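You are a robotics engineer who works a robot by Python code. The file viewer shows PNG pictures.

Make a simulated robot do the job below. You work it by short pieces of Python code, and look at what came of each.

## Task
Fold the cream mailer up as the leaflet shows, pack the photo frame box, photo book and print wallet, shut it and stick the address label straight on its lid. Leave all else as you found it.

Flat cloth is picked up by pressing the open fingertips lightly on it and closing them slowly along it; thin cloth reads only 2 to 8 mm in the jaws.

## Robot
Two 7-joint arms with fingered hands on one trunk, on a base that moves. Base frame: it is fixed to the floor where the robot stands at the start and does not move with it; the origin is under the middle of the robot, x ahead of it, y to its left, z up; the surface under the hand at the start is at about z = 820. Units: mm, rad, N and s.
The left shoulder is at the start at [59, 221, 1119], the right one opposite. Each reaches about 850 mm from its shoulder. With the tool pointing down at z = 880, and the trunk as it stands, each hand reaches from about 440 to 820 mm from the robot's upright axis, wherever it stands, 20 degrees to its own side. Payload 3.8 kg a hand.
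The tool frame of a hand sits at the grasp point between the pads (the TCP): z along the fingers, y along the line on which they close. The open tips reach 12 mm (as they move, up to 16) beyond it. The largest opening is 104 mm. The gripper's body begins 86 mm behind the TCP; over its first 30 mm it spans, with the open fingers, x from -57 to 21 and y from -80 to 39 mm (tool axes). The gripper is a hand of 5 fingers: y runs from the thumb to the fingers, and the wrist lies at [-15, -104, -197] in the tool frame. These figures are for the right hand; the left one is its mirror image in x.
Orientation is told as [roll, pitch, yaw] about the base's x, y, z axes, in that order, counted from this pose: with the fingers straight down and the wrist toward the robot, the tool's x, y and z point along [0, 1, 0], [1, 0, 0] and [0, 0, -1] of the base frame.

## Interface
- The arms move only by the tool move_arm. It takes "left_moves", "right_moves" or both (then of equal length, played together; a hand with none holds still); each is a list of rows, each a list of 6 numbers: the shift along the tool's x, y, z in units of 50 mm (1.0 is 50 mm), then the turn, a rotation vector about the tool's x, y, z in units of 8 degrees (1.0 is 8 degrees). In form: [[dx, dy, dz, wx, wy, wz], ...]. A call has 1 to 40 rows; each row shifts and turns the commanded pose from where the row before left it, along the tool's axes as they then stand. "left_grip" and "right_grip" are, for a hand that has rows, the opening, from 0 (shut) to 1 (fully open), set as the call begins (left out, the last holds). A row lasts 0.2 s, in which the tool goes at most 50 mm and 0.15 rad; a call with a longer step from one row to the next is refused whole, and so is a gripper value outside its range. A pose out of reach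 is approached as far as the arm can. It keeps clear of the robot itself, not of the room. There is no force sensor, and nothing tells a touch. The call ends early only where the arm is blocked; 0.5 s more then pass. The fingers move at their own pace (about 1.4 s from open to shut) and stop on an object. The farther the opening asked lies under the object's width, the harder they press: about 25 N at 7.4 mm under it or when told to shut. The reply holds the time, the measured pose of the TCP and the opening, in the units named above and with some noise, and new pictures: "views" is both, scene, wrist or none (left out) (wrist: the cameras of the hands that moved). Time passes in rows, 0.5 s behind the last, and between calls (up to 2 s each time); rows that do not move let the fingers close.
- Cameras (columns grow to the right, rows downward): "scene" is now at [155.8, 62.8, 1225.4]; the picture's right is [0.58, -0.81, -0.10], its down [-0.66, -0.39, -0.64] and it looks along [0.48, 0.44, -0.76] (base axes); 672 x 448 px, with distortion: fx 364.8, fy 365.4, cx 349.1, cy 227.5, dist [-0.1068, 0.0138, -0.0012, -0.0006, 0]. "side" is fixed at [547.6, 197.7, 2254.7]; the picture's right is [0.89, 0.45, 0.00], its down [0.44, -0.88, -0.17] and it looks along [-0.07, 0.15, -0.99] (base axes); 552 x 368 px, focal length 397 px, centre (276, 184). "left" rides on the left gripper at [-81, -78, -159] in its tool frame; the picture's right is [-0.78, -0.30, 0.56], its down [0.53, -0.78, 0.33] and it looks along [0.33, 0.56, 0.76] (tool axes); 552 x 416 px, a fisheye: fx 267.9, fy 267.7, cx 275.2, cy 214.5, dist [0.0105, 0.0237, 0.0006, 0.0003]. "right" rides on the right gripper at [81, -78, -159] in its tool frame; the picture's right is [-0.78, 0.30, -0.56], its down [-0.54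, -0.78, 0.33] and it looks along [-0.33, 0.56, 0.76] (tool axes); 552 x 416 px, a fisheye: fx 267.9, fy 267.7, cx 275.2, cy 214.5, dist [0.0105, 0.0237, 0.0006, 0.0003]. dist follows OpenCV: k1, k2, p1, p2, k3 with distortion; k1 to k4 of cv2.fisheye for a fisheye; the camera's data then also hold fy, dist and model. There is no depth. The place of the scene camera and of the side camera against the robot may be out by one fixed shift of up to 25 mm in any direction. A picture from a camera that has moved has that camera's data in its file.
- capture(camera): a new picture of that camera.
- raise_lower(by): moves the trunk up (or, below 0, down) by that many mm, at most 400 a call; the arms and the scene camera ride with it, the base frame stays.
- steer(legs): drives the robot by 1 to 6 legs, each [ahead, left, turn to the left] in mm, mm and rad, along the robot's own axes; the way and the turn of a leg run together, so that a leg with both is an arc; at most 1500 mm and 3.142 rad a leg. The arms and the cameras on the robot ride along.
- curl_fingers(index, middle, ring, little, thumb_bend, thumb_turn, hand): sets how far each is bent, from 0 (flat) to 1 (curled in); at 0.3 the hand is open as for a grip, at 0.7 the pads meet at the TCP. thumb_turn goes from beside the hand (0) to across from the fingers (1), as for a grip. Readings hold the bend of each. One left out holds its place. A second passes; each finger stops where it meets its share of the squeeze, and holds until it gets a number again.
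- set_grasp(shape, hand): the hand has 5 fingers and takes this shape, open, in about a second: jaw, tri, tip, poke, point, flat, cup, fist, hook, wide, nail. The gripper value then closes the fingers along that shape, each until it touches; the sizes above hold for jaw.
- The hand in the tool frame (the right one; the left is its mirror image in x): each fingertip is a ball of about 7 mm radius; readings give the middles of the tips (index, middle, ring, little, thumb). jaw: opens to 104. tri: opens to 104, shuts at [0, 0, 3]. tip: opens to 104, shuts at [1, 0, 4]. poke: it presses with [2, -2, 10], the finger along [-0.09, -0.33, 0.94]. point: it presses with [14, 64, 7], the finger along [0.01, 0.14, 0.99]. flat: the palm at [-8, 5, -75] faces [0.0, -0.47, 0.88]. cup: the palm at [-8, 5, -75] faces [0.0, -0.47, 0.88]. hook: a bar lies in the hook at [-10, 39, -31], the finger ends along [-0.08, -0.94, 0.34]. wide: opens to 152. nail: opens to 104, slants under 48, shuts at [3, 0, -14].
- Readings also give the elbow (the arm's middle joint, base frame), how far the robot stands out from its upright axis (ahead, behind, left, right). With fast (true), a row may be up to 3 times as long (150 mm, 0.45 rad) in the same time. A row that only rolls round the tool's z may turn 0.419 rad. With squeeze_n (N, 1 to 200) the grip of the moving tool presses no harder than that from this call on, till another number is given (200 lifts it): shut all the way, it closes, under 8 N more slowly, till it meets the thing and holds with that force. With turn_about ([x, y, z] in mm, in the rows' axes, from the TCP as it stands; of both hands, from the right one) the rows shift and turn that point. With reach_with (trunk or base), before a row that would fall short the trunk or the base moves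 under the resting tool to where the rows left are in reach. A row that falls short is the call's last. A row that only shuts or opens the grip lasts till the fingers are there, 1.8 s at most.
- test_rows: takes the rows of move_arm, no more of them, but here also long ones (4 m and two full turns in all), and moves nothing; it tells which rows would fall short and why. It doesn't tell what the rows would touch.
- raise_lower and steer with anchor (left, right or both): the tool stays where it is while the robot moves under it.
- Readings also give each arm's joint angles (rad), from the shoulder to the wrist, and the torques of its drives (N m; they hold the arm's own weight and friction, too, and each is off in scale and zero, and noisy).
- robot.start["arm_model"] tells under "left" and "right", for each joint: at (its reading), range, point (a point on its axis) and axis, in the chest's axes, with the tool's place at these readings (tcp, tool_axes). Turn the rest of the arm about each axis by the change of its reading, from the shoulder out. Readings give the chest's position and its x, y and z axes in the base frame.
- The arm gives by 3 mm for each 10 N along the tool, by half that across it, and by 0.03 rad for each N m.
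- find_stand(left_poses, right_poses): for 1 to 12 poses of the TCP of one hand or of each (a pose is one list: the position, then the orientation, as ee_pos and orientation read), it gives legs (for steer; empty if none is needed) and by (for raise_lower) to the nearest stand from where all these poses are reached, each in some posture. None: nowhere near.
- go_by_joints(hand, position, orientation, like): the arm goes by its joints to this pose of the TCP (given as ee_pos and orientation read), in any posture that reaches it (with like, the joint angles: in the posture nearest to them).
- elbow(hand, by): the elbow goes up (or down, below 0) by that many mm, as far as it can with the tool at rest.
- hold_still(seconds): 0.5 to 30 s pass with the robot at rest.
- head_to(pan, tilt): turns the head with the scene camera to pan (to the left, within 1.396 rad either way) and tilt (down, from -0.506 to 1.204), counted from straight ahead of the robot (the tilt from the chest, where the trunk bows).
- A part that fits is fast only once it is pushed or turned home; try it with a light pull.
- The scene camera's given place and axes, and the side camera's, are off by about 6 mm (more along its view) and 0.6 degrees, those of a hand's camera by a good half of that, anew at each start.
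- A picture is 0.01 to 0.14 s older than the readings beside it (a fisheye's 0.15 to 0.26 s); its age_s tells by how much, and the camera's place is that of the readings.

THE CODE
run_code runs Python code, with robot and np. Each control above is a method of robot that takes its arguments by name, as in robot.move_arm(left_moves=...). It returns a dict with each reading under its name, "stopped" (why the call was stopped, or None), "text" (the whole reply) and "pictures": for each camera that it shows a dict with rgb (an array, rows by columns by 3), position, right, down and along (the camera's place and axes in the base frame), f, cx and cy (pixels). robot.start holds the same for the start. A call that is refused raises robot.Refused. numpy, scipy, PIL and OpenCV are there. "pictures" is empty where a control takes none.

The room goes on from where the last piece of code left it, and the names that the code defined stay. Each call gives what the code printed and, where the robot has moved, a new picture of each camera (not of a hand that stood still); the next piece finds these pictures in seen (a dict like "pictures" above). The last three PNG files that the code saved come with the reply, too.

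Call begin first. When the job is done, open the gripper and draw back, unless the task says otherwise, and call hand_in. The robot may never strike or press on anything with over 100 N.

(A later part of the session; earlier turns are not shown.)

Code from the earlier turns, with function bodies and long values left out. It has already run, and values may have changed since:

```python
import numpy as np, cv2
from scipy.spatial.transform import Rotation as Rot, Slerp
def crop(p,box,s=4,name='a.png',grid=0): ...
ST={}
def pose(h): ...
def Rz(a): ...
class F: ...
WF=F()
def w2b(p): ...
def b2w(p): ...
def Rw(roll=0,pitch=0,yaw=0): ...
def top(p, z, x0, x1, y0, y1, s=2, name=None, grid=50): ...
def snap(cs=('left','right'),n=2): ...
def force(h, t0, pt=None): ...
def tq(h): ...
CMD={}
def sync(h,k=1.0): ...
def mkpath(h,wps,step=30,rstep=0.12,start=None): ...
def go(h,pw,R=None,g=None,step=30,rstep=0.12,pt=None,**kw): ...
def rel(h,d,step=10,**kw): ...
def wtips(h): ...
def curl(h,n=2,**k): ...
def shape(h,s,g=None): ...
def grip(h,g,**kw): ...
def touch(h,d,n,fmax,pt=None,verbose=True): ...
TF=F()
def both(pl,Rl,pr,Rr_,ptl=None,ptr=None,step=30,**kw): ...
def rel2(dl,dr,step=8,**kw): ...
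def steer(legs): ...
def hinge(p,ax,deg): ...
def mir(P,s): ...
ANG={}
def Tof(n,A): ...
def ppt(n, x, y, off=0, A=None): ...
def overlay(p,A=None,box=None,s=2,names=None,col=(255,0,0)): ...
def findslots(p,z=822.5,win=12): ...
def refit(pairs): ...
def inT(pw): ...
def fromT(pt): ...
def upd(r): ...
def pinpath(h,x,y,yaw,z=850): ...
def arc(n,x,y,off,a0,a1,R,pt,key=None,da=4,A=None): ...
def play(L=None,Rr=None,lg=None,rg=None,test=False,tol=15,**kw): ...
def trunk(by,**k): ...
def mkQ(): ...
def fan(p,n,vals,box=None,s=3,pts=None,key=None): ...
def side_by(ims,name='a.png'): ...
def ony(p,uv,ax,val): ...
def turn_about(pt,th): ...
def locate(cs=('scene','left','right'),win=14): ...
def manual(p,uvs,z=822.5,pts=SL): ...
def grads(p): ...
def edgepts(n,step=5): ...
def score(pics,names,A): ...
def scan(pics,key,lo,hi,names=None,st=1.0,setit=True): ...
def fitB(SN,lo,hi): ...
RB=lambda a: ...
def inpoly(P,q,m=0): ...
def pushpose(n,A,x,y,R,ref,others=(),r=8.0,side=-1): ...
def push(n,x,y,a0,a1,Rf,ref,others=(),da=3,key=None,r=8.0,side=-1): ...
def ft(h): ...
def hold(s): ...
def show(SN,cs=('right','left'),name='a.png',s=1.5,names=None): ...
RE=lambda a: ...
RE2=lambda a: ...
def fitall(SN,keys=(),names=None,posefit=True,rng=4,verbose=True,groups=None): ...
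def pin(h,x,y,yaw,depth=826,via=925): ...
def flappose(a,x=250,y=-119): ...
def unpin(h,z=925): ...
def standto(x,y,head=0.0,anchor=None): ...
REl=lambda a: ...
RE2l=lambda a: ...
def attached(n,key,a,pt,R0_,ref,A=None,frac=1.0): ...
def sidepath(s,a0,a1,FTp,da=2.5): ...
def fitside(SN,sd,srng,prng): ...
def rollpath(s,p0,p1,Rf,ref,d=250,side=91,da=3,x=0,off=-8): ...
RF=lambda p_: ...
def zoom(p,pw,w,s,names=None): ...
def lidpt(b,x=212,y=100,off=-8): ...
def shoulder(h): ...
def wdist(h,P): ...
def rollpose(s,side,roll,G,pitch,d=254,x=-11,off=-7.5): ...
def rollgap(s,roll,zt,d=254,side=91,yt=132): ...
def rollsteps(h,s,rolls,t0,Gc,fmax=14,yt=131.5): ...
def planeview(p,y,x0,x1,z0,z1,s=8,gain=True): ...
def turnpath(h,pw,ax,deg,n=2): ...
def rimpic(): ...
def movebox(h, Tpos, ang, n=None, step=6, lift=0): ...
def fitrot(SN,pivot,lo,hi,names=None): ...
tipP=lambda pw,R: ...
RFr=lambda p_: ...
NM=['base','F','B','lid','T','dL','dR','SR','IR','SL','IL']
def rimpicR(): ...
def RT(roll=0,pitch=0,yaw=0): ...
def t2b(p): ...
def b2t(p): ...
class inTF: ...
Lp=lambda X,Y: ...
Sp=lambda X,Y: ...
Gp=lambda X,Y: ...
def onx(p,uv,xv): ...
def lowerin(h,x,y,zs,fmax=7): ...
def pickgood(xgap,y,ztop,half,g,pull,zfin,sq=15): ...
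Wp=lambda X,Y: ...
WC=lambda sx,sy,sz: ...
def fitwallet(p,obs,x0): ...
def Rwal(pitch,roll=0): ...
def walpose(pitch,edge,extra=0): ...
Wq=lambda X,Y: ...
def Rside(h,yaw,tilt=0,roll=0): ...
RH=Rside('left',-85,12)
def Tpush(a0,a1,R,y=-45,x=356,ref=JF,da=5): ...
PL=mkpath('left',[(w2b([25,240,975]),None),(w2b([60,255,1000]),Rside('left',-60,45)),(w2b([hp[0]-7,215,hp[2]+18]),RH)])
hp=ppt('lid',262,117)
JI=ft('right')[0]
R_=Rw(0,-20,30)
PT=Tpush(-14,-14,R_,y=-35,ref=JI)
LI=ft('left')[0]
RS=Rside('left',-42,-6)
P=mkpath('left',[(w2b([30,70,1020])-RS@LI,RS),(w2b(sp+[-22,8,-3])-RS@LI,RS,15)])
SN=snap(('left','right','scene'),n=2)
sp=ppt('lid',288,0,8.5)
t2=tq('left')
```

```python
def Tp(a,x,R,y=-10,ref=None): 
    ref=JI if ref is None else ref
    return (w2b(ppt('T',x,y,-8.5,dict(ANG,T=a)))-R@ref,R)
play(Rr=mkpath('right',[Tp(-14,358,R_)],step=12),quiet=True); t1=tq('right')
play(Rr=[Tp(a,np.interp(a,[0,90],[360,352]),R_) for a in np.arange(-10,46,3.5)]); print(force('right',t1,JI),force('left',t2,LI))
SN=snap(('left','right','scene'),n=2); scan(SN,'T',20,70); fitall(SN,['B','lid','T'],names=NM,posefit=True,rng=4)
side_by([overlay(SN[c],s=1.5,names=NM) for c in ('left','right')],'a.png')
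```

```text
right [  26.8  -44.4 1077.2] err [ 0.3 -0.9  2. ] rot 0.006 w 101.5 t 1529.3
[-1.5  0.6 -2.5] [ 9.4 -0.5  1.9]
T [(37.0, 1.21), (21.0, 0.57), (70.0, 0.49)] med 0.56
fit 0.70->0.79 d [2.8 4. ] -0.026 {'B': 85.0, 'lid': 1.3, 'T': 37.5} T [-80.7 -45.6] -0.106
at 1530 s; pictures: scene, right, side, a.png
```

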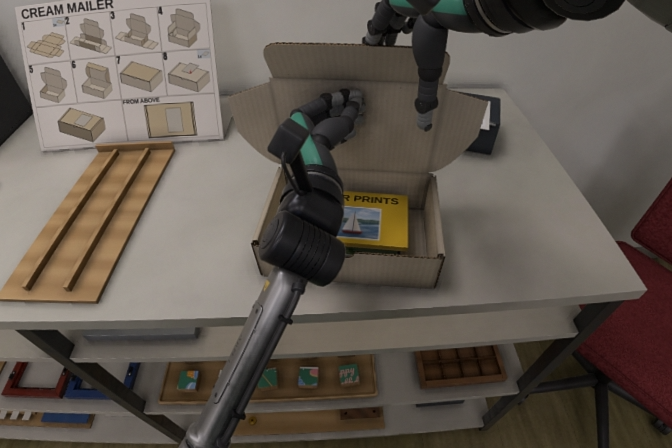

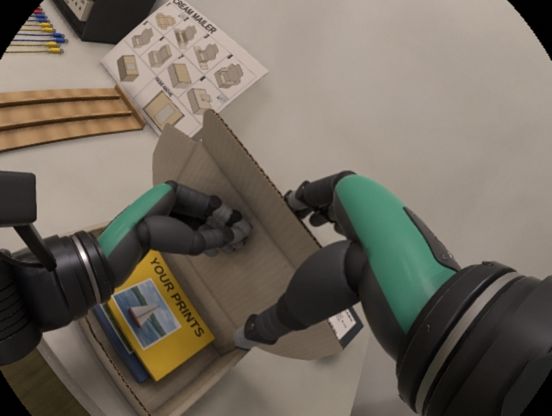

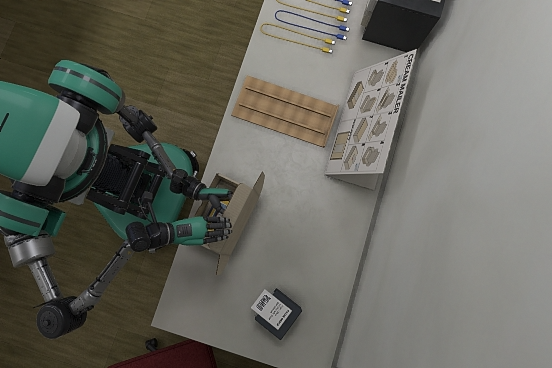

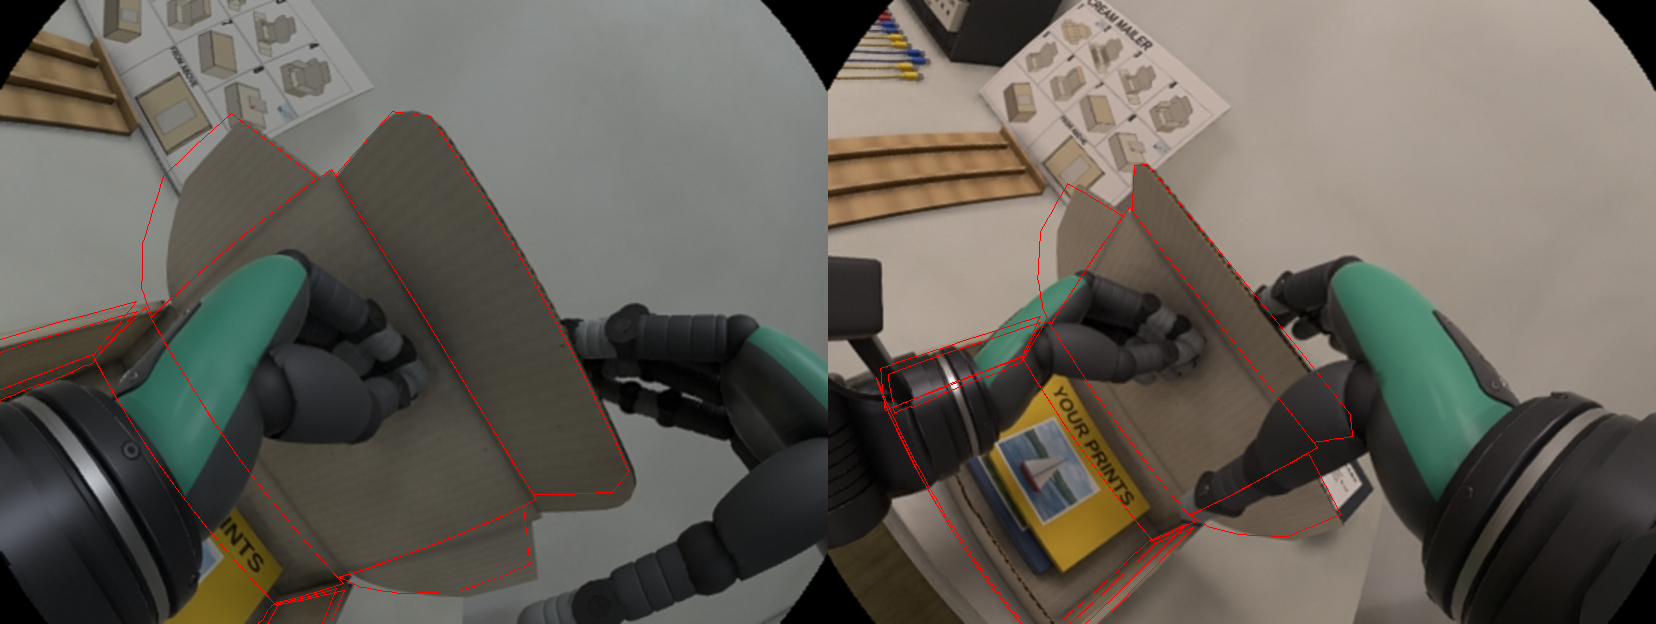

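```python
def refitbox(SN,rx=(-20,20),ry=(-12,12),ra=(-0.12,0.12),names=('base','F','SL','SR','IL','IR'),st=3):
    pics=list(SN.values()); o0,a0=WF.o.copy(),WF.a; best=None
    for dx in np.arange(rx[0],rx[1]+.1,st):
        for dy in np.arange(ry[0],ry[1]+.1,st):
            for da in np.arange(ra[0],ra[1]+.001,0.025):
                WF.o=o0+Rz(a0)@[dx,dy,0]; WF.a=a0+da; sc=score(pics,names,ANG)
                if best is None or sc>best[0]: best=(sc,dx,dy,da)
    WF.o=o0+Rz(a0)@[best[1],best[2],0]; WF.a=a0+best[3]; print('box',np.round(best,3).tolist())
    fitall(SN,['F'],names=list(names),posefit=True,rng=2)
def fitlid(SN,brng=(80,93),lrng=(-10,30),names=('B','lid','dL','dR')):
    pics=list(SN.values()); best=None
    for b in np.arange(brng[0],brng[1]+.1,1.5):
        for l in np.arange(lrng[0],lrng[1]+.1,1.5):
            sc=score(pics,names,dict(ANG,B=b,lid=l))
            if best is None or sc>best[0]: best=(sc,b,l)
    ANG['B'],ANG['lid']=float(best[1]),float(best[2]); print('lid',np.round(best,2).tolist())
refitbox(SN,rx=(0,27),ry=(-9,9),ra=(-0.1,0.05)); fitlid(SN); scan(SN,'T',10,60); fitall(SN,['B','lid','T','dL','dR'],names=NM,posefit=True,rng=4)
side_by([overlay(SN[c],s=1.5,names=NM) for c in ('left','right')],'a.png'); print(wtips('left')[0],wtips('right')[0],ppt('lid',288,0,8.5),ppt('T',356,-10,-8.5))
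```

```text
box [1.111, 18.0, 0.0, -0.05]
fit 1.11->1.15 d [-1.2 -0.5] 0.001 {'F': 84.8} T [-64.1 -47.8] -0.155
lid [1.12, 83.0, 12.5]
T [(28.0, 1.53), (60.0, 0.78), (50.0, 0.71)] med 0.70
fit 1.18->1.22 d [-0.2  0.8] 0.005 {'B': 83.5, 'lid': 12.5, 'T': 27.0, 'dL': 2.5, 'dR': -11.0} T [-64.3 -47. ] -0.150
[  63.2    0.3 1031.6] [  50.2  -13.5 1092.1] [  64.     0.  1028.7] [  50.1  -10.  1093.9]
at 1530 s; pictures: a.png
```

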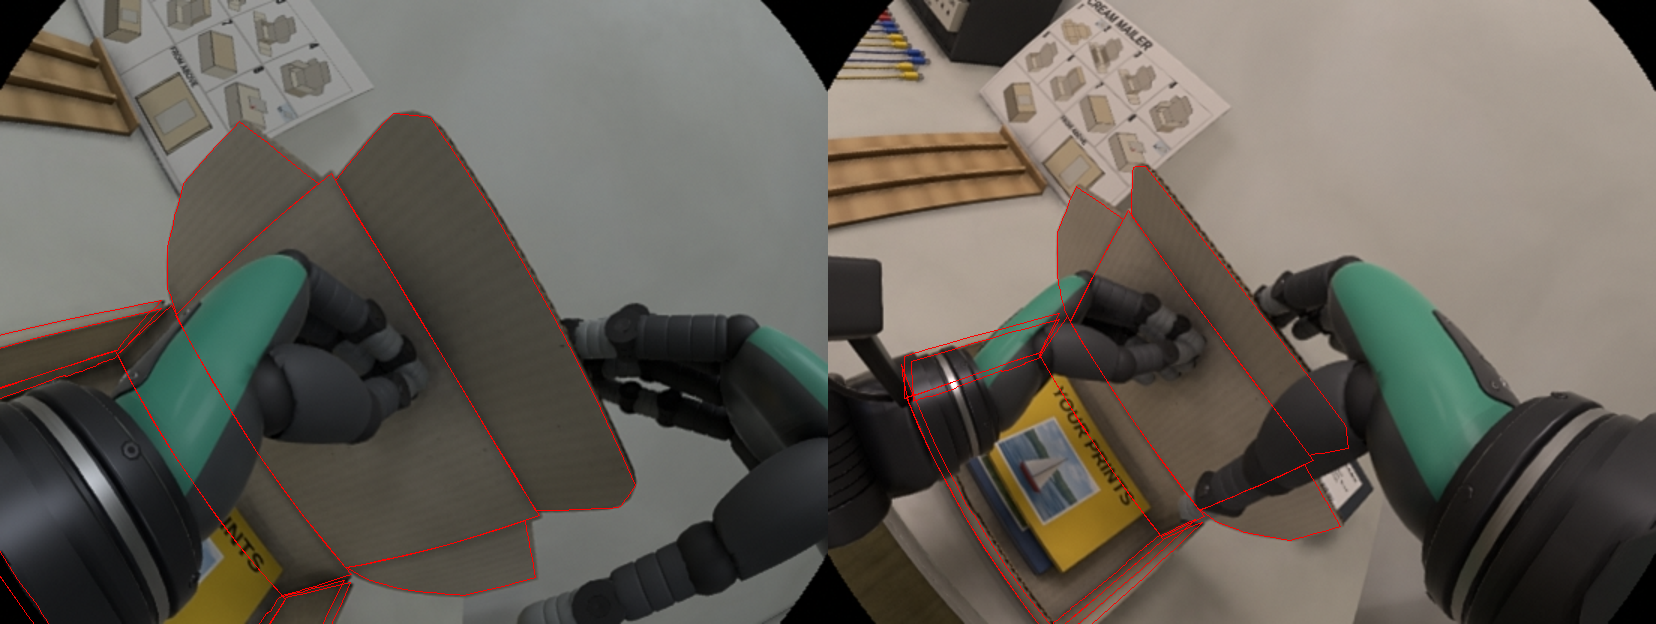

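```python
LI=ft('left')[0]
RS2=Rot.from_rotvec(Rz(WF.a)@[0,-np.radians(7),0]).as_matrix()@CMD['left'][1]
go('left',ppt('lid',281,0,8.0),RS2,pt=LI,step=4,quiet=True)
R_=CMD['right'][1]
play(Rr=[Tp(a,np.interp(a,[27,60],[356,352]),R_,y=np.interp(a,[27,45],[-12,-3])) for a in np.arange(29,64,2.5)]); print(force('right',t1,JI))
SN=snap(('left','right','scene'),n=2)
refitbox(SN,rx=(-3,15),ry=(-6,6),ra=(-0.075,0.075)); fitlid(SN); scan(SN,'T',35,75); fitall(SN,['B','lid','T','dL','dR'],names=NM,posefit=True,rng=4)
side_by([overlay(SN[c],s=1.5,names=NM) for c in ('left','right')],'a.png'); print(wtips('left')[0],wtips('right')[0],ppt('lid',281,0,8.5),ppt('T',352,-3,-8.5))
```

```text
right [ -11.8  -41.2 1058.9] err [ 1.  -1.6  3.8] rot 0.012 w 101.8 t 1534.1
[ 0.5  3.5 -5.2]
box [1.172, 6.0, 0.0, 0.0]
fit 1.17->1.22 d [1.5 0. ] -0.007 {'F': 84.8} T [-56.9 -48.2] -0.158
lid [1.26, 83.0, 15.5]
T [(57.0, 2.04), (45.0, 1.19), (38.0, 1.12)] med 1.15
fit 1.31->1.33 d [-0.2  0.2] 0.000 {'B': 83.0, 'lid': 15.5, 'T': 57.2, 'dL': 5.2, 'dR': -9.8} T [-57.1 -47.9] -0.158
[  57.     0.1 1022.7] [  20.3   -7.4 1073.9] [  59.8    0.  1020.6] [  25.3   -3.  1072.6]
at 1535 s; pictures: scene, right, left, side, a.png
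```

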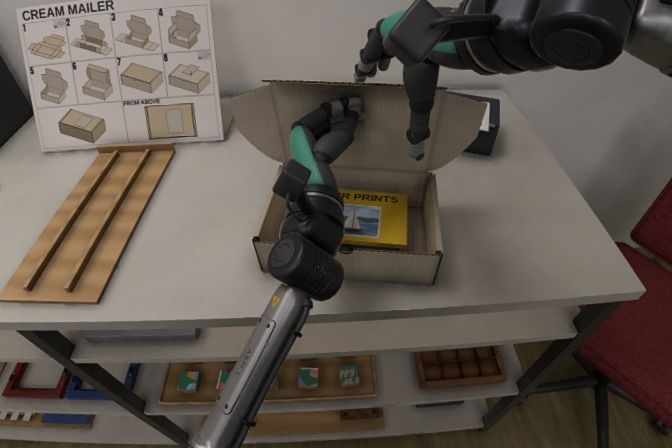

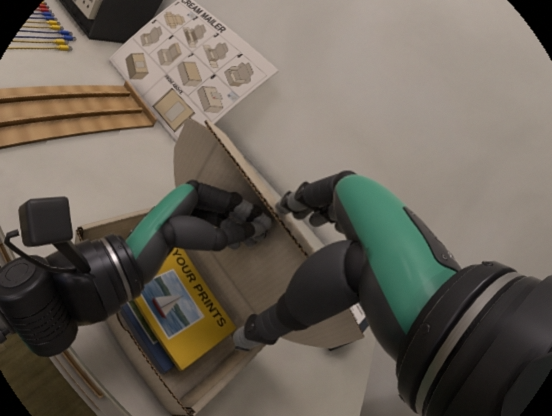

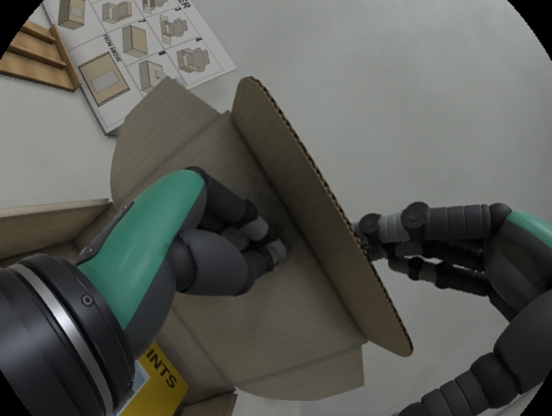

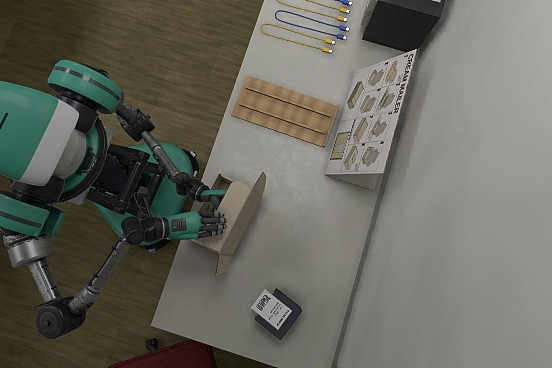

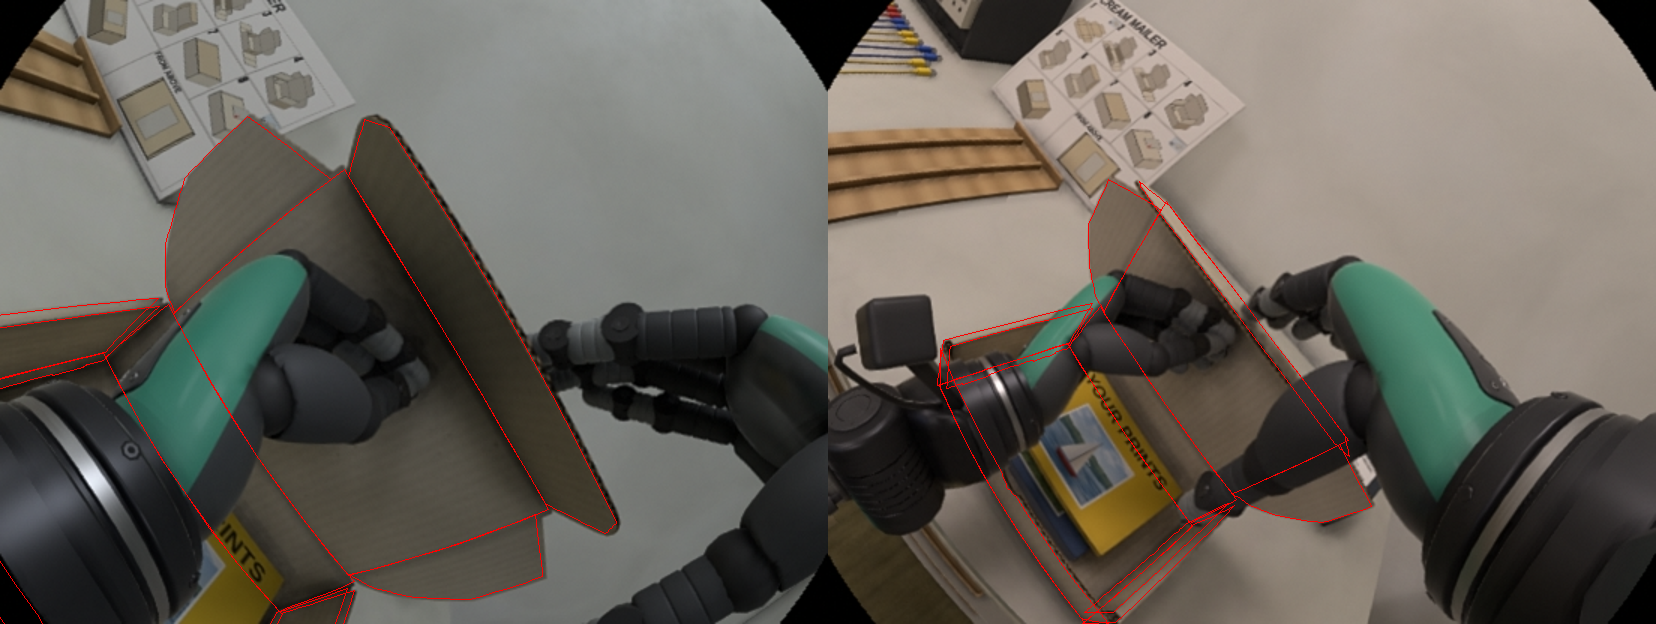

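```python
play(Rr=[Tp(a,np.interp(a,[60,95],[354,351]),R_,y=-3) for a in np.arange(62,95,2.5)]); print(force('right',t1,JI))
SN=snap(('left','right','scene'),n=2)
refitbox(SN,rx=(-3,12),ry=(-6,6),ra=(-0.05,0.05)); fitlid(SN); scan(SN,'T',70,105); fitall(SN,['B','lid','T','dL','dR'],names=NM,posefit=True,rng=4)
side_by([overlay(SN[c],s=1.5,names=NM) for c in ('left','right')],'a.png'); print(wtips('left')[0],wtips('right')[0],ppt('lid',281,0,8.5),ppt('T',352,-3,-8.5))
```

```text
right [ -25.   -39.  1028.9] err [0.1 0.9 2.6] rot 0.016 w 101.2 t 1537.8
[ 2.7  2.3 -7.1]
box [1.182, 0.0, 0.0, 0.0]
fit 1.18->1.22 d [ 0.  -0.5] -0.009 {'F': 85.2} T [-57.1 -48.4] -0.166
lid [1.07, 83.0, 14.0]
T [(98.0, 1.6), (78.0, 1.03), (88.0, 0.96)] med 0.92
fit 1.21->1.23 d [-0.2  0.2] 0.004 {'B': 83.0, 'lid': 14.0, 'T': 98.2, 'dL': 6.0, 'dR': -9.2} T [-57.4 -48.1] -0.163
[  59.2    0.6 1024.3] [  11.5   -6.6 1041.9] [  63.2    0.  1021.3] [  21.1   -3.  1041.9]
at 1538 s; pictures: scene, right, side, a.png
```

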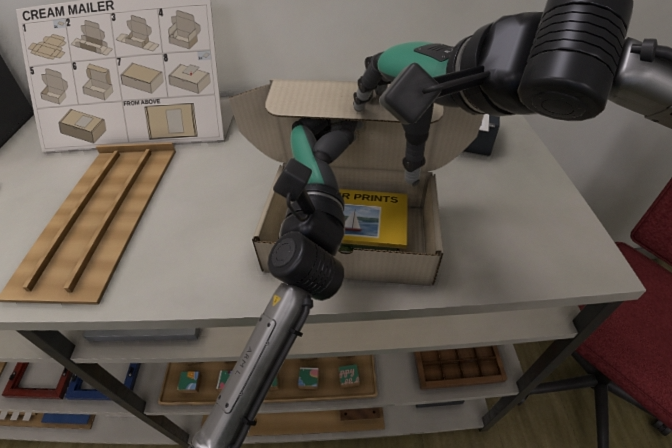

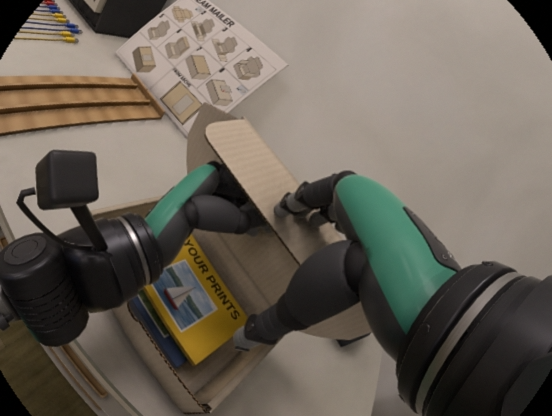

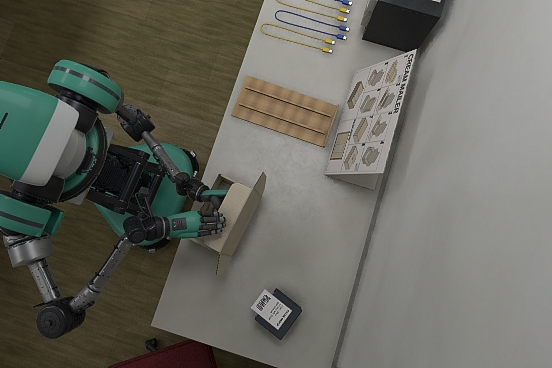

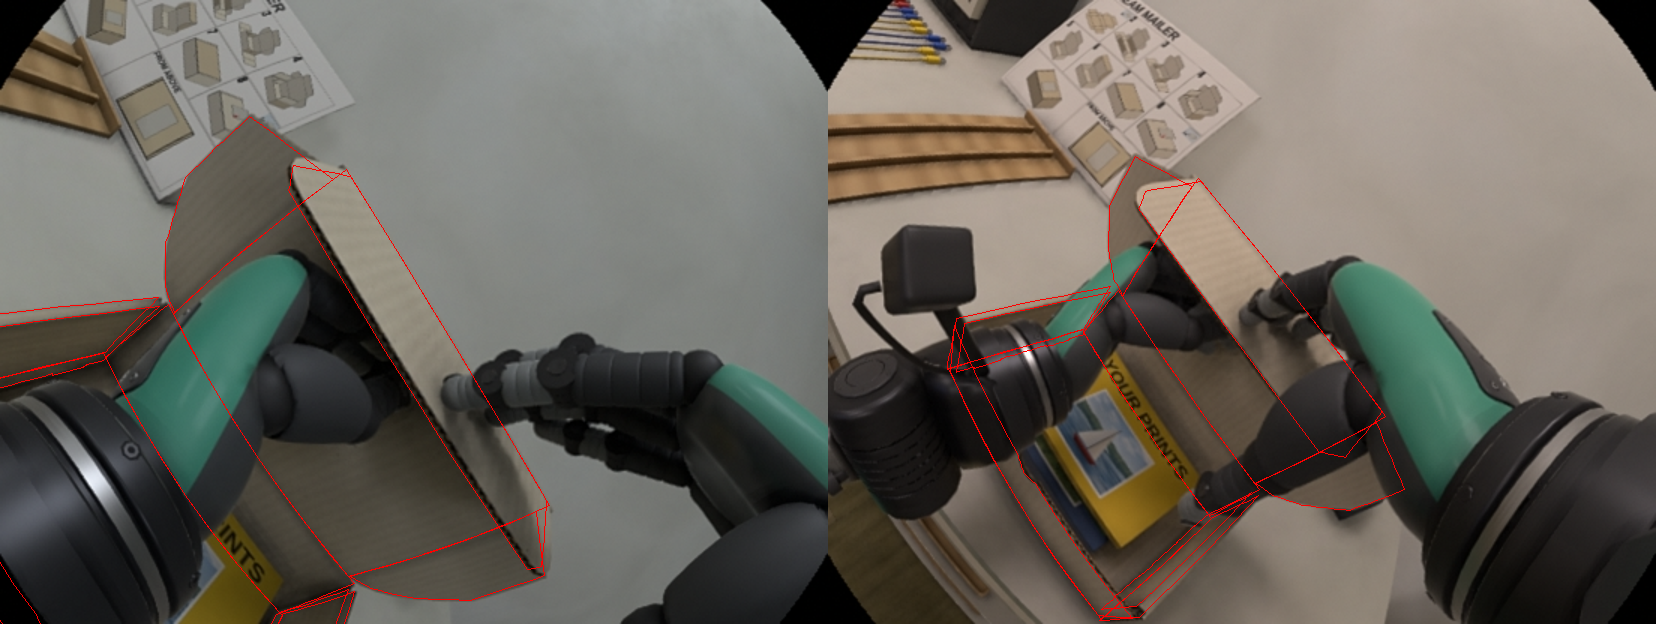

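```python
import inspect
SN=snap(('left','right','scene','side'),2)
from PIL import Image
print(wtips('right'), wtips('left'))
print(ST.keys())
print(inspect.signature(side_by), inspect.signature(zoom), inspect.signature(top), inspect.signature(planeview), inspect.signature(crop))
```

```text
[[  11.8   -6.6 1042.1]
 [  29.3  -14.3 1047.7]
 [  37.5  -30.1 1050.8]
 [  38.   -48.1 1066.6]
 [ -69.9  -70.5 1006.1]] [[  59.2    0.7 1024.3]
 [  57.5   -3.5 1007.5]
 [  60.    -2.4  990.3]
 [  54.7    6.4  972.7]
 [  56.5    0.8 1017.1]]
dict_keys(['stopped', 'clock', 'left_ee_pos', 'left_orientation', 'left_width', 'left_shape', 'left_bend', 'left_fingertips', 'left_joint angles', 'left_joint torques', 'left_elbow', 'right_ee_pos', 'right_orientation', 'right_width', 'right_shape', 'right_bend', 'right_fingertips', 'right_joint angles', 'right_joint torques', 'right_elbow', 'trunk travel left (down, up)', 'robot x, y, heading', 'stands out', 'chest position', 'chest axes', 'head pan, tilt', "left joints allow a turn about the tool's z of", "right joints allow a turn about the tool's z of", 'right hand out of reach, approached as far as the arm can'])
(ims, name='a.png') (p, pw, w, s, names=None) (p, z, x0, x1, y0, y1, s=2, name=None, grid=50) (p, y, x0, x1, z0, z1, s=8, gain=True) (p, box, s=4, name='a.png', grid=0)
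at 1539 s; pictures: scene, side
```

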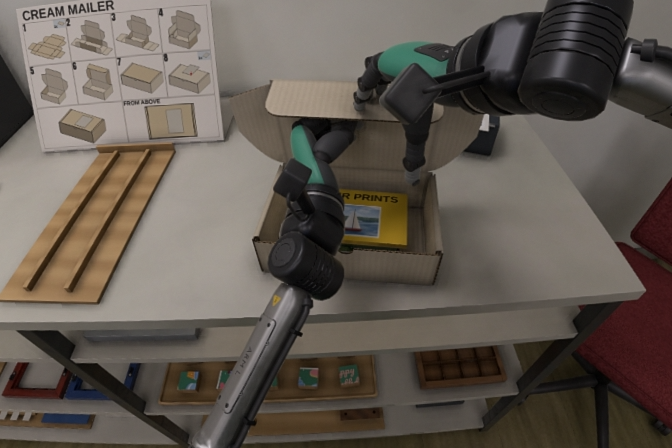

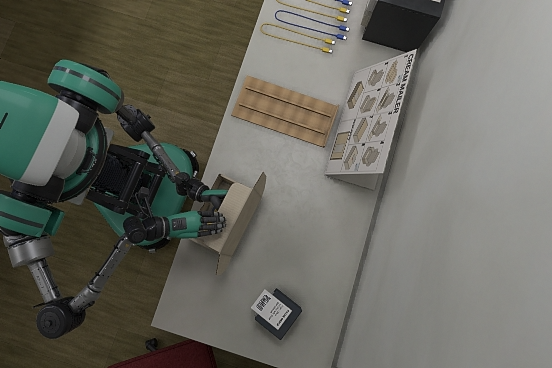

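```python
hold(6)
R_=CMD['right'][1]
print(b2w(CMD['right'][0]), b2w(pose('right')[0]))
for a in (98,85,70,55):
    print(a, ppt('T',350,-10,-8.5,dict(ANG,T=a)))
p=CMD['right'][0]
P=mkpath('right',[(p+Rz(WF.a)@np.array([0,0,15.]),R_,6),(p+Rz(WF.a)@np.array([0,-5,45.]),R_,10),(p+Rz(WF.a)@np.array([-10,-60,75.]),R_,20)])
play(Rr=P,tol=30)
SN=snap(('left','right','scene','side'),2)
scan(list(SN.values()),'T',55,100,names=['T'])
```

```text
[ -24.7  -39.8 1026.3] [ -25.   -37.9 1028.9]
98 [  23.   -10.  1042.7]
85 [  23.4  -10.  1053. ]
70 [  26.8  -10.  1064.5]
55 [  32.9  -10.  1074.7]
right [ -33.6  -99.7 1101.3] err [1.1 0.1 0. ] rot 0.003 w 103.5 t 1547.4
T [(56.0, 1.49), (62.0, 1.37), (76.0, 1.19)] med 1.02
at 1548 s; pictures: scene, right, side
```

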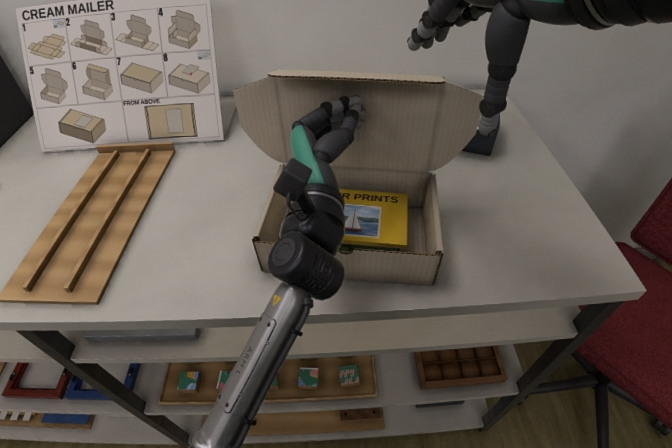

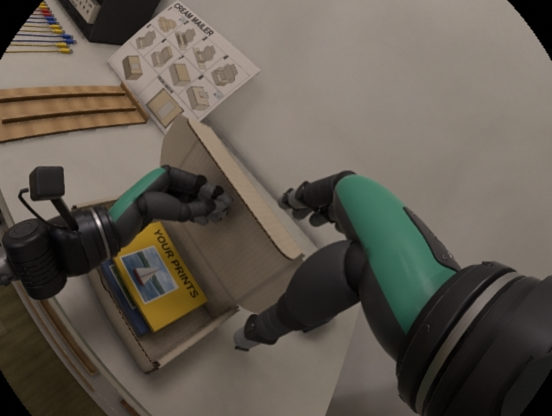

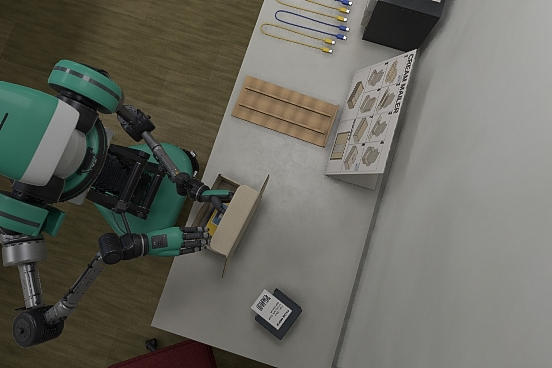

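```python
p,R=CMD['left']
P=mkpath('left',[(p+Rz(WF.a)@np.array([-20,10,0.]),R,8),(p+Rz(WF.a)@np.array([-90,90,0.]),R,20)])
play(L=P)
SN=snap(('left','right','scene','side'),2)
fitlid(SN,(78,93),(-10,30),names=('B','lid'))
scan(list(SN.values()),'T',45,90,names=['T'])
fitall(SN,['lid','T','dL','dR','B','F'],names=NM,posefit=True,rng=4)
print(ANG, b2t(WF.o), WF.a-TF.a)
side_by([overlay(SN['scene'],s=2,names=NM),overlay(SN['right'],s=2,names=NM)],'a.png')
```

```text
left [ -37.9   86.4 1016.4] err [-0.5 -0.3  1.3] rot 0.003 w 0.0 t 1550.2
lid [2.05, 84.0, 5.0]
T [(72.0, 3.23), (88.0, 2.37), (57.0, 2.21)] med 2.20
fit 2.04->2.07 d [0.2 0.5] 0.003 {'lid': 5.0, 'T': 72.2, 'dL': 4.8, 'dR': -8.8, 'B': 84.0, 'F': 84.2} T [-57.  -47.6] -0.160
{'F': 84.25, 'B': 84.0, 'dR': -8.75, 'lid': 5.0, 'eFR': 90, 'eBR': 90, 'eFL': 90, 'eBL': 90, 'SL': 88.25, 'rL': 90, 'IL': 90, 'dL': 4.75, 'T': 72.25, 'SR': 90.75, 'rR': 90, 'IR': 90} [-57.  -47.6   0. ] -0.16
at 1551 s; pictures: scene, left, side
```

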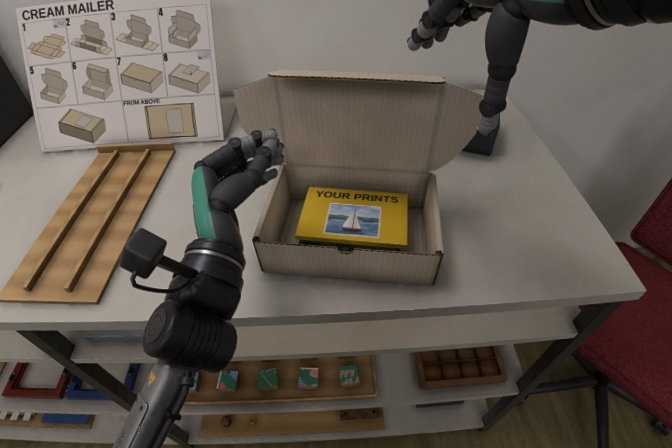

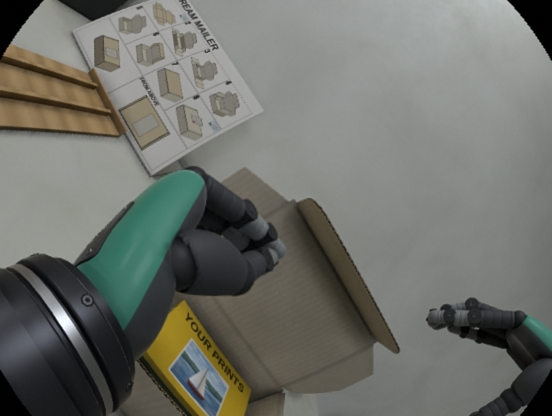

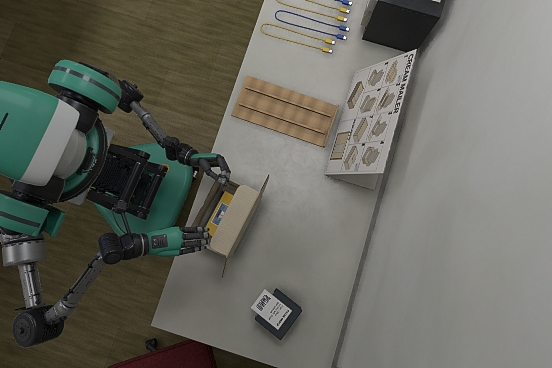

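```python
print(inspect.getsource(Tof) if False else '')
def dfl(side,s_,d,a,off=0):
    n='dR' if side=='right' else 'dL'; sg=-1 if side=='right' else 1
    return ppt(n,151.5+s_,sg*(111.5+d),off,dict(ANG,**{n:a}))
for side in ('right','left'):
    print(side,[dfl(side,100,25,a).round(1).tolist() for a in (ANG['dR' if side=='right' else 'dL'],45,90)], dfl(side,100,25,0,5))
def dpose(side,a,lead=0,s_=100,d=25,back=0):
    sg=1 if side=='right' else -1
    R=Rside(side,sg*(90-a-lead))
    return (w2b(dfl(side,s_,d,a))-back*R[:,2],R)
a0=ANG['dR']
P=mkpath('right',[(w2b([0,-260,1090]),Rside('right',60)),dpose('right',a0,back=90),dpose('right',a0)]+[dpose('right',a,16) for a in (10,30,50,70,92)])
print(len(P))
try: print(play(Rr=P,test=True))
except Exception as e: print(e)
a0=ANG['dL']
P=mkpath('left',[(w2b([0,240,1010]),Rside('left',-60)),dpose('left',a0,back=90),dpose('left',a0)]+[dpose('left',a,16) for a in (20,30,50,70,92)])
print(len(P))
try: print(play(L=P,test=True))
except Exception as e: print(e)
print(ST['right_joint angles'],ST['left_joint angles'],b2w(ST['right_elbow']),b2w(ST['left_elbow']))
```

```text
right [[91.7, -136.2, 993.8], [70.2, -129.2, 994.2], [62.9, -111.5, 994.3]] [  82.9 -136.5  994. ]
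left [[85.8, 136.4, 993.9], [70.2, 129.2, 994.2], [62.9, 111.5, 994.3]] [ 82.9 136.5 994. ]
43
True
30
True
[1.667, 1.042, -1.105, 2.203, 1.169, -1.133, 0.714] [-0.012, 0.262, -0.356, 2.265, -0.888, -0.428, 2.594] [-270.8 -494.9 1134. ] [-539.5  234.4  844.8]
at 1551 s; pictures: scene, side
```

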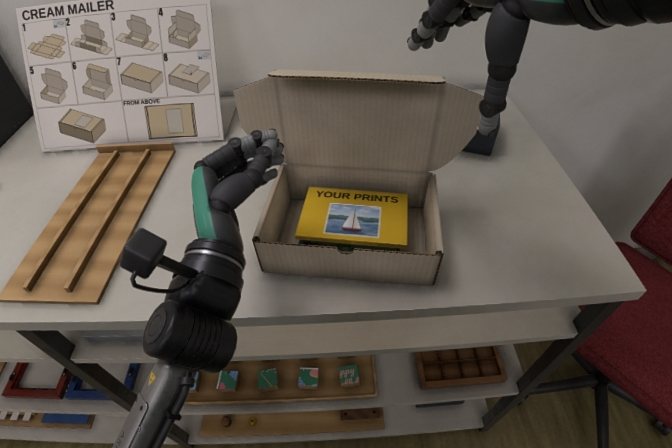

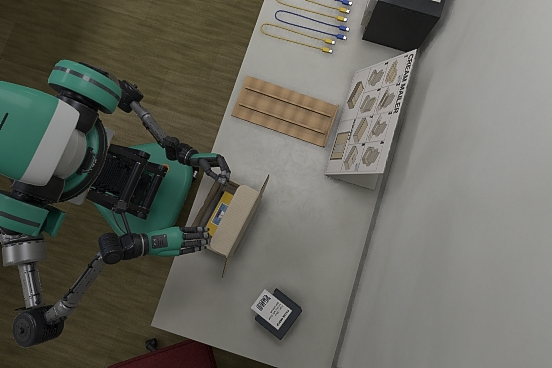

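```python
PR=mkpath('right',[(w2b([0,-260,1090]),Rside('right',60)),dpose('right',ANG['dR'],back=90)])
play(Rr=PR,rg=0.45)
PL=mkpath('left',[(w2b([-30,240,1010]),Rside('left',-60)),dpose('left',ANG['dL'],back=100)])
play(L=PL,lg=0.45)
SN=snap(('left','right','scene','side'),2)
fitall(SN,['lid','T','dL','dR','B','F'],names=NM,posefit=True,rng=4)
side_by([overlay(SN['left'],s=2,names=NM),overlay(SN['right'],s=2,names=NM)],'a.png')
print(wtips('right'))
```

```text
right [ 105.8 -223.7  993.5] err [ 0.5  1.4 -0.3] rot 0.009 w 46.6 t 1556.2
left [ 79.6 235.6 993.3] err [ 2.1 -0.4 -0.6] rot 0.010 w 46.7 t 1558.9
fit 2.22->2.27 d [-0.5  1.2] -0.005 {'lid': 5.0, 'T': 72.5, 'dL': 3.5, 'dR': -12.2, 'B': 84.0, 'F': 85.2} T [-57.3 -46.3] -0.165
[[ 136.3 -216.1  998.7]
 [ 136.9 -216.3  982.2]
 [ 139.5 -219.7  965. ]
 [ 141.7 -232.2  950.5]
 [  76.1 -226.6  993.8]]
at 1559 s; pictures: scene, right, left, side
```

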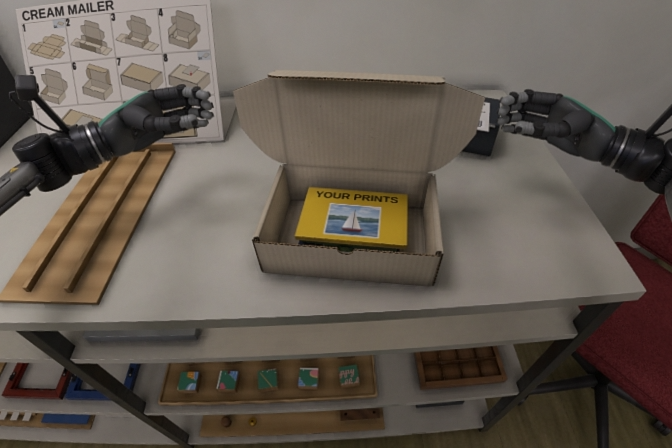

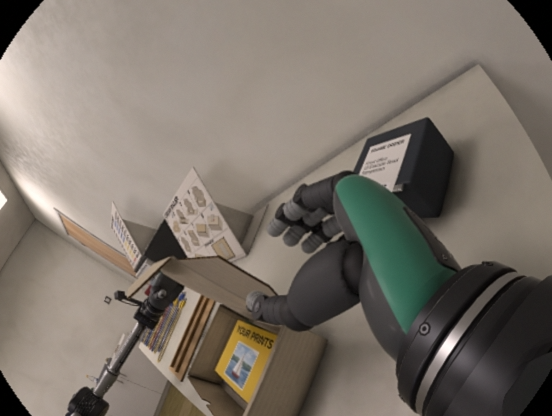

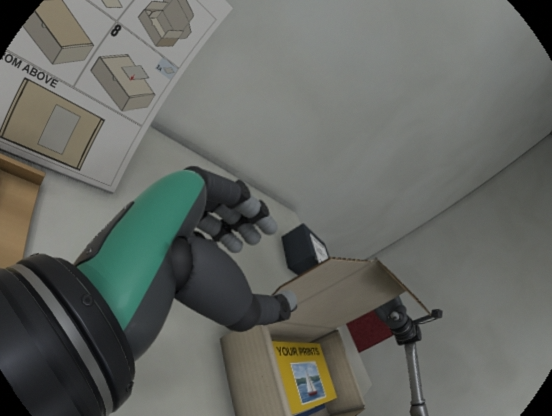

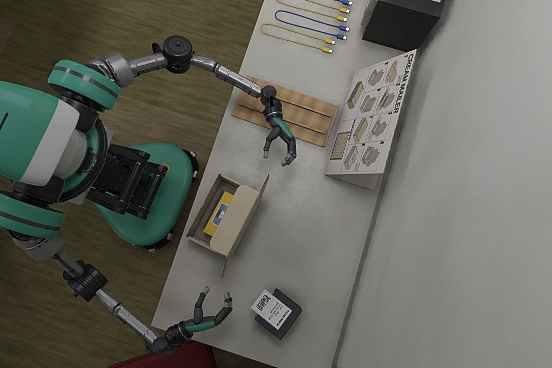

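```python
a0=ANG['dR']
play(Rr=mkpath('right',[dpose('right',a0)+(15,)]))
grip('right',0.0,squeeze_n=200); hold(0.8)
print(ST['right_width'],wtips('right'))
P=[dpose('right',a0+(40-a0)*i/14,min(14,3*i)) for i in range(1,15)]
play(Rr=P)
SN=snap(('left','right','scene','side'),2)
scan(list(SN.values()),'dR',10,70,names=['dR'])
fitall(SN,['lid','T','dL','dR','B','F'],names=NM,posefit=True,rng=4)
side_by([overlay(SN['left'],s=2,names=NM),overlay(SN['right'],s=2,names=NM)],'a.png')
```

```text
right [  93.6 -136.7  994. ] err [ 0.5 -0.8  0.2] rot 0.002 w 46.6 t 1561.2
0.0 [[  94.3 -133.2  999.2]
 [  94.5 -133.8  982.3]
 [  95.1 -136.5  966.1]
 [  96.8 -149.5  950.8]
 [  83.3 -138.4  994.8]]
right [  72.2 -129.4  994.2] err [0.4 1.2 0. ] rot 0.009 w 0.0 t 1568.0
dR [(50.0, 1.78), (69.0, 1.58), (35.0, 1.47)] med 1.36
fit 1.52->1.98 d [-2.5  3. ] -0.020 {'lid': 0.5, 'T': 70.8, 'dL': -2.5, 'dR': 48.0, 'B': 85.0, 'F': 83.5} T [-59.3 -42.9] -0.185
at 1569 s; pictures: scene, right, side
```

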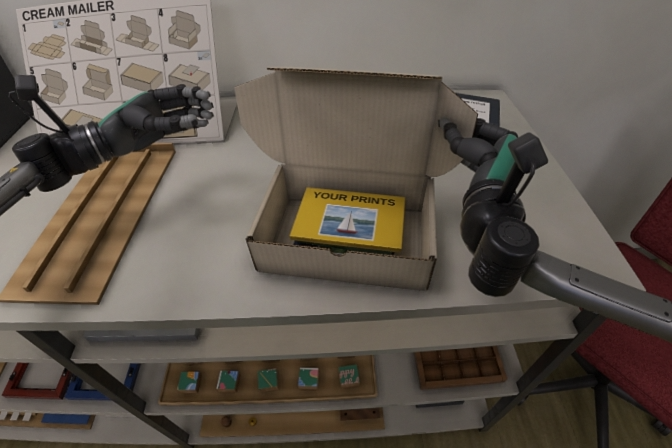

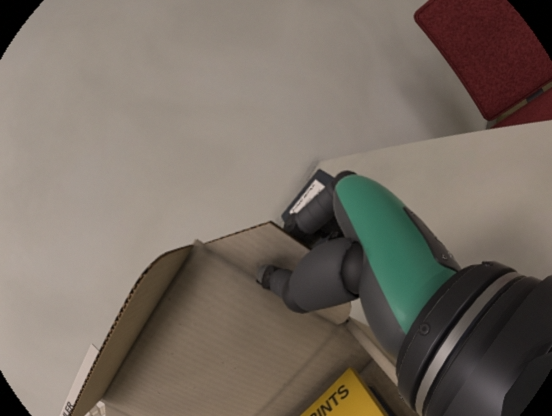

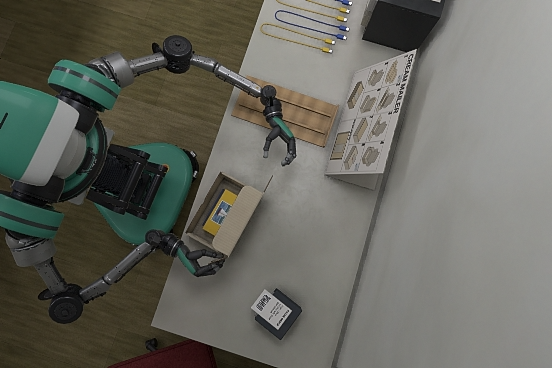

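```python
refitbox(SN,(-12,6),(-6,15),(-0.1,0.03))
fitlid(SN,(80,92),(-10,15),names=('B','lid'))
scan(list(SN.values()),'dR',10,70,names=['dR'])
fitall(SN,['lid','T','dL','dR','B','F'],names=NM,posefit=True,rng=4)
side_by([overlay(SN['scene'],s=2,names=NM),overlay(SN['right'],s=2,names=NM)],'a.png')
print(wtips('right'), dfl('right',100,0,0))
```

```text
box [1.655, 0.0, 3.0, -0.025]
fit 1.65->1.70 d [-1.2 -1.5] 0.011 {'F': 84.2} T [-60.3 -41.2] -0.199
lid [2.28, 84.5, 0.5]
dR [(42.0, 2.27), (31.0, 1.74), (62.0, 1.5)] med 1.51
fit 2.02->2.03 d [0. 0.] 0.000 {'lid': 0.5, 'T': 71.2, 'dL': 0.5, 'dR': 42.2, 'B': 84.5, 'F': 84.2} T [-60.3 -41.2] -0.199
[[  84.8 -130.  1000.2]
 [  84.5 -130.5  983.3]
 [  81.  -132.2  966.8]
 [  72.1 -140.7  952.4]
 [  76.8 -123.1  994.3]] [  94.2 -111.5  993.6]
at 1569 s; pictures: none, as the robot has not moved
```

```python
c=dfl('right',100,0,0)
play(Rr=turnpath('right',c+[-1,0,0],(0,0,1),-32,8))
SN=snap(('left','right','scene','side'),2)
refitbox(SN,(-9,9),(-9,12),(-0.1,0.03))
fitlid(SN,(80,92),(-10,15),names=('B','lid'))
scan(list(SN.values()),'dR',50,100,names=['dR'])
fitall(SN,['lid','T','dL','dR','B','F'],names=NM,posefit=True,rng=4)
side_by([overlay(SN['scene'],s=2,names=NM),overlay(SN['right'],s=2,names=NM)],'a.png')
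print(wtips('right'), dfl('right',100,0,0))
```

```text
right [  70.1 -120.1  995.2] err [-0.8  2.3  1. ] rot 0.009 w 0.0 t 1570.6
box [1.341, 0.0, 3.0, -0.0]
fit 1.34->1.38 d [ 0. -1.] 0.001 {'F': 83.8} T [-59.9 -39.2] -0.198
lid [1.93, 84.5, 2.0]
dR [(73.0, 2.07), (66.0, 1.8), (92.0, 1.68)] med 1.64
fit 1.70->1.72 d [ 0.  -0.5] -0.003 {'lid': 2.5, 'T': 70.8, 'dL': 0.5, 'dR': 75.5, 'B': 84.0, 'F': 83.8} T [-60.  -39.7] -0.200
[[  74.8 -122.5 1001.2]
 [  74.3 -122.8  984.3]
 [  71.2 -123.3  968.1]
 [  58.5 -125.5  953. ]
 [  70.2 -111.5  995.3]] [  92.2 -111.5  993.7]
at 1571 s; pictures: scene, right, side
```

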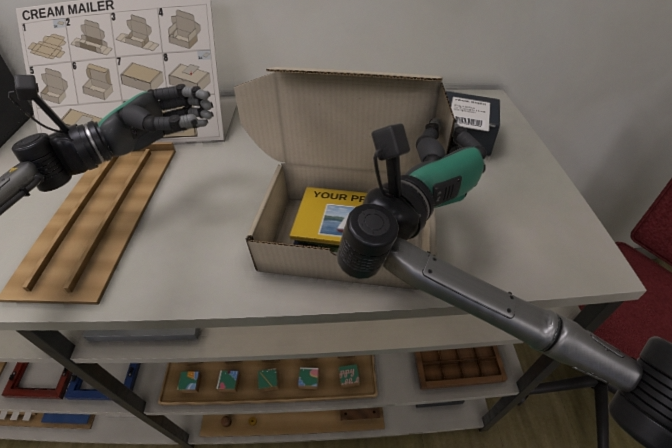

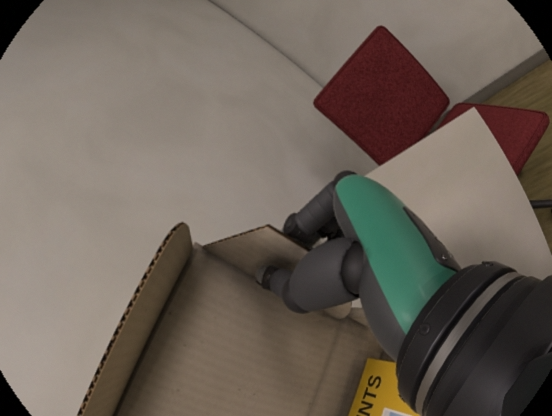

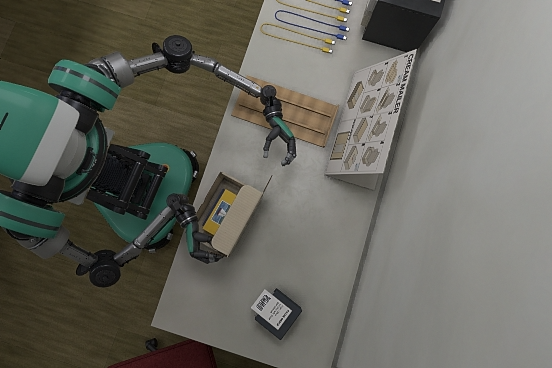

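```python
c=dfl('right',100,0,0)
play(Rr=turnpath('right',c+[0,0,0],(0,0,1),-19,5))
SN=snap(('left','right','scene','side'),2)
refitbox(SN,(-6,6),(-6,6),(-0.05,0.03))
fitlid(SN,(80,92),(-10,15),names=('B','lid'))
scan(list(SN.values()),'dR',70,110,names=['dR'])
fitall(SN,['lid','T','dL','dR','B','F'],names=NM,posefit=True,rng=4)
side_by([overlay(SN['scene'],s=2,names=NM),overlay(SN['right'],s=2,names=NM)],'a.png')
print(wtips('right'), dfl('right',100,0,0))
```

```text
right [  68.1 -114.   993.1] err [-0.1  2.3 -1.1] rot 0.010 w 0.0 t 1572.5
box [1.336, 3.0, 6.0, 0.0]
fit 1.34->1.35 d [ 1.  -0.2] -0.003 {'F': 83.8} T [-54.9 -34.9] -0.203
lid [1.89, 86.0, 0.5]
dR [(91.0, 1.78), (84.0, 1.73), (72.0, 1.48)] med 1.49
fit 1.65->1.67 d [1. 0.] -0.010 {'lid': 0.2, 'T': 71.2, 'dL': 2.8, 'dR': 92.8, 'B': 86.0, 'F': 82.2} T [-53.9 -35.1] -0.213
[[  68.6 -120.4  999.1]
 [  67.5 -121.5  982. ]
 [  64.4 -121.1  965.8]
 [  51.5 -119.9  949.4]
 [  67.1 -109.4  993. ]] [  90.1 -111.5  993.9]
at 1573 s; pictures: scene, right, side
```

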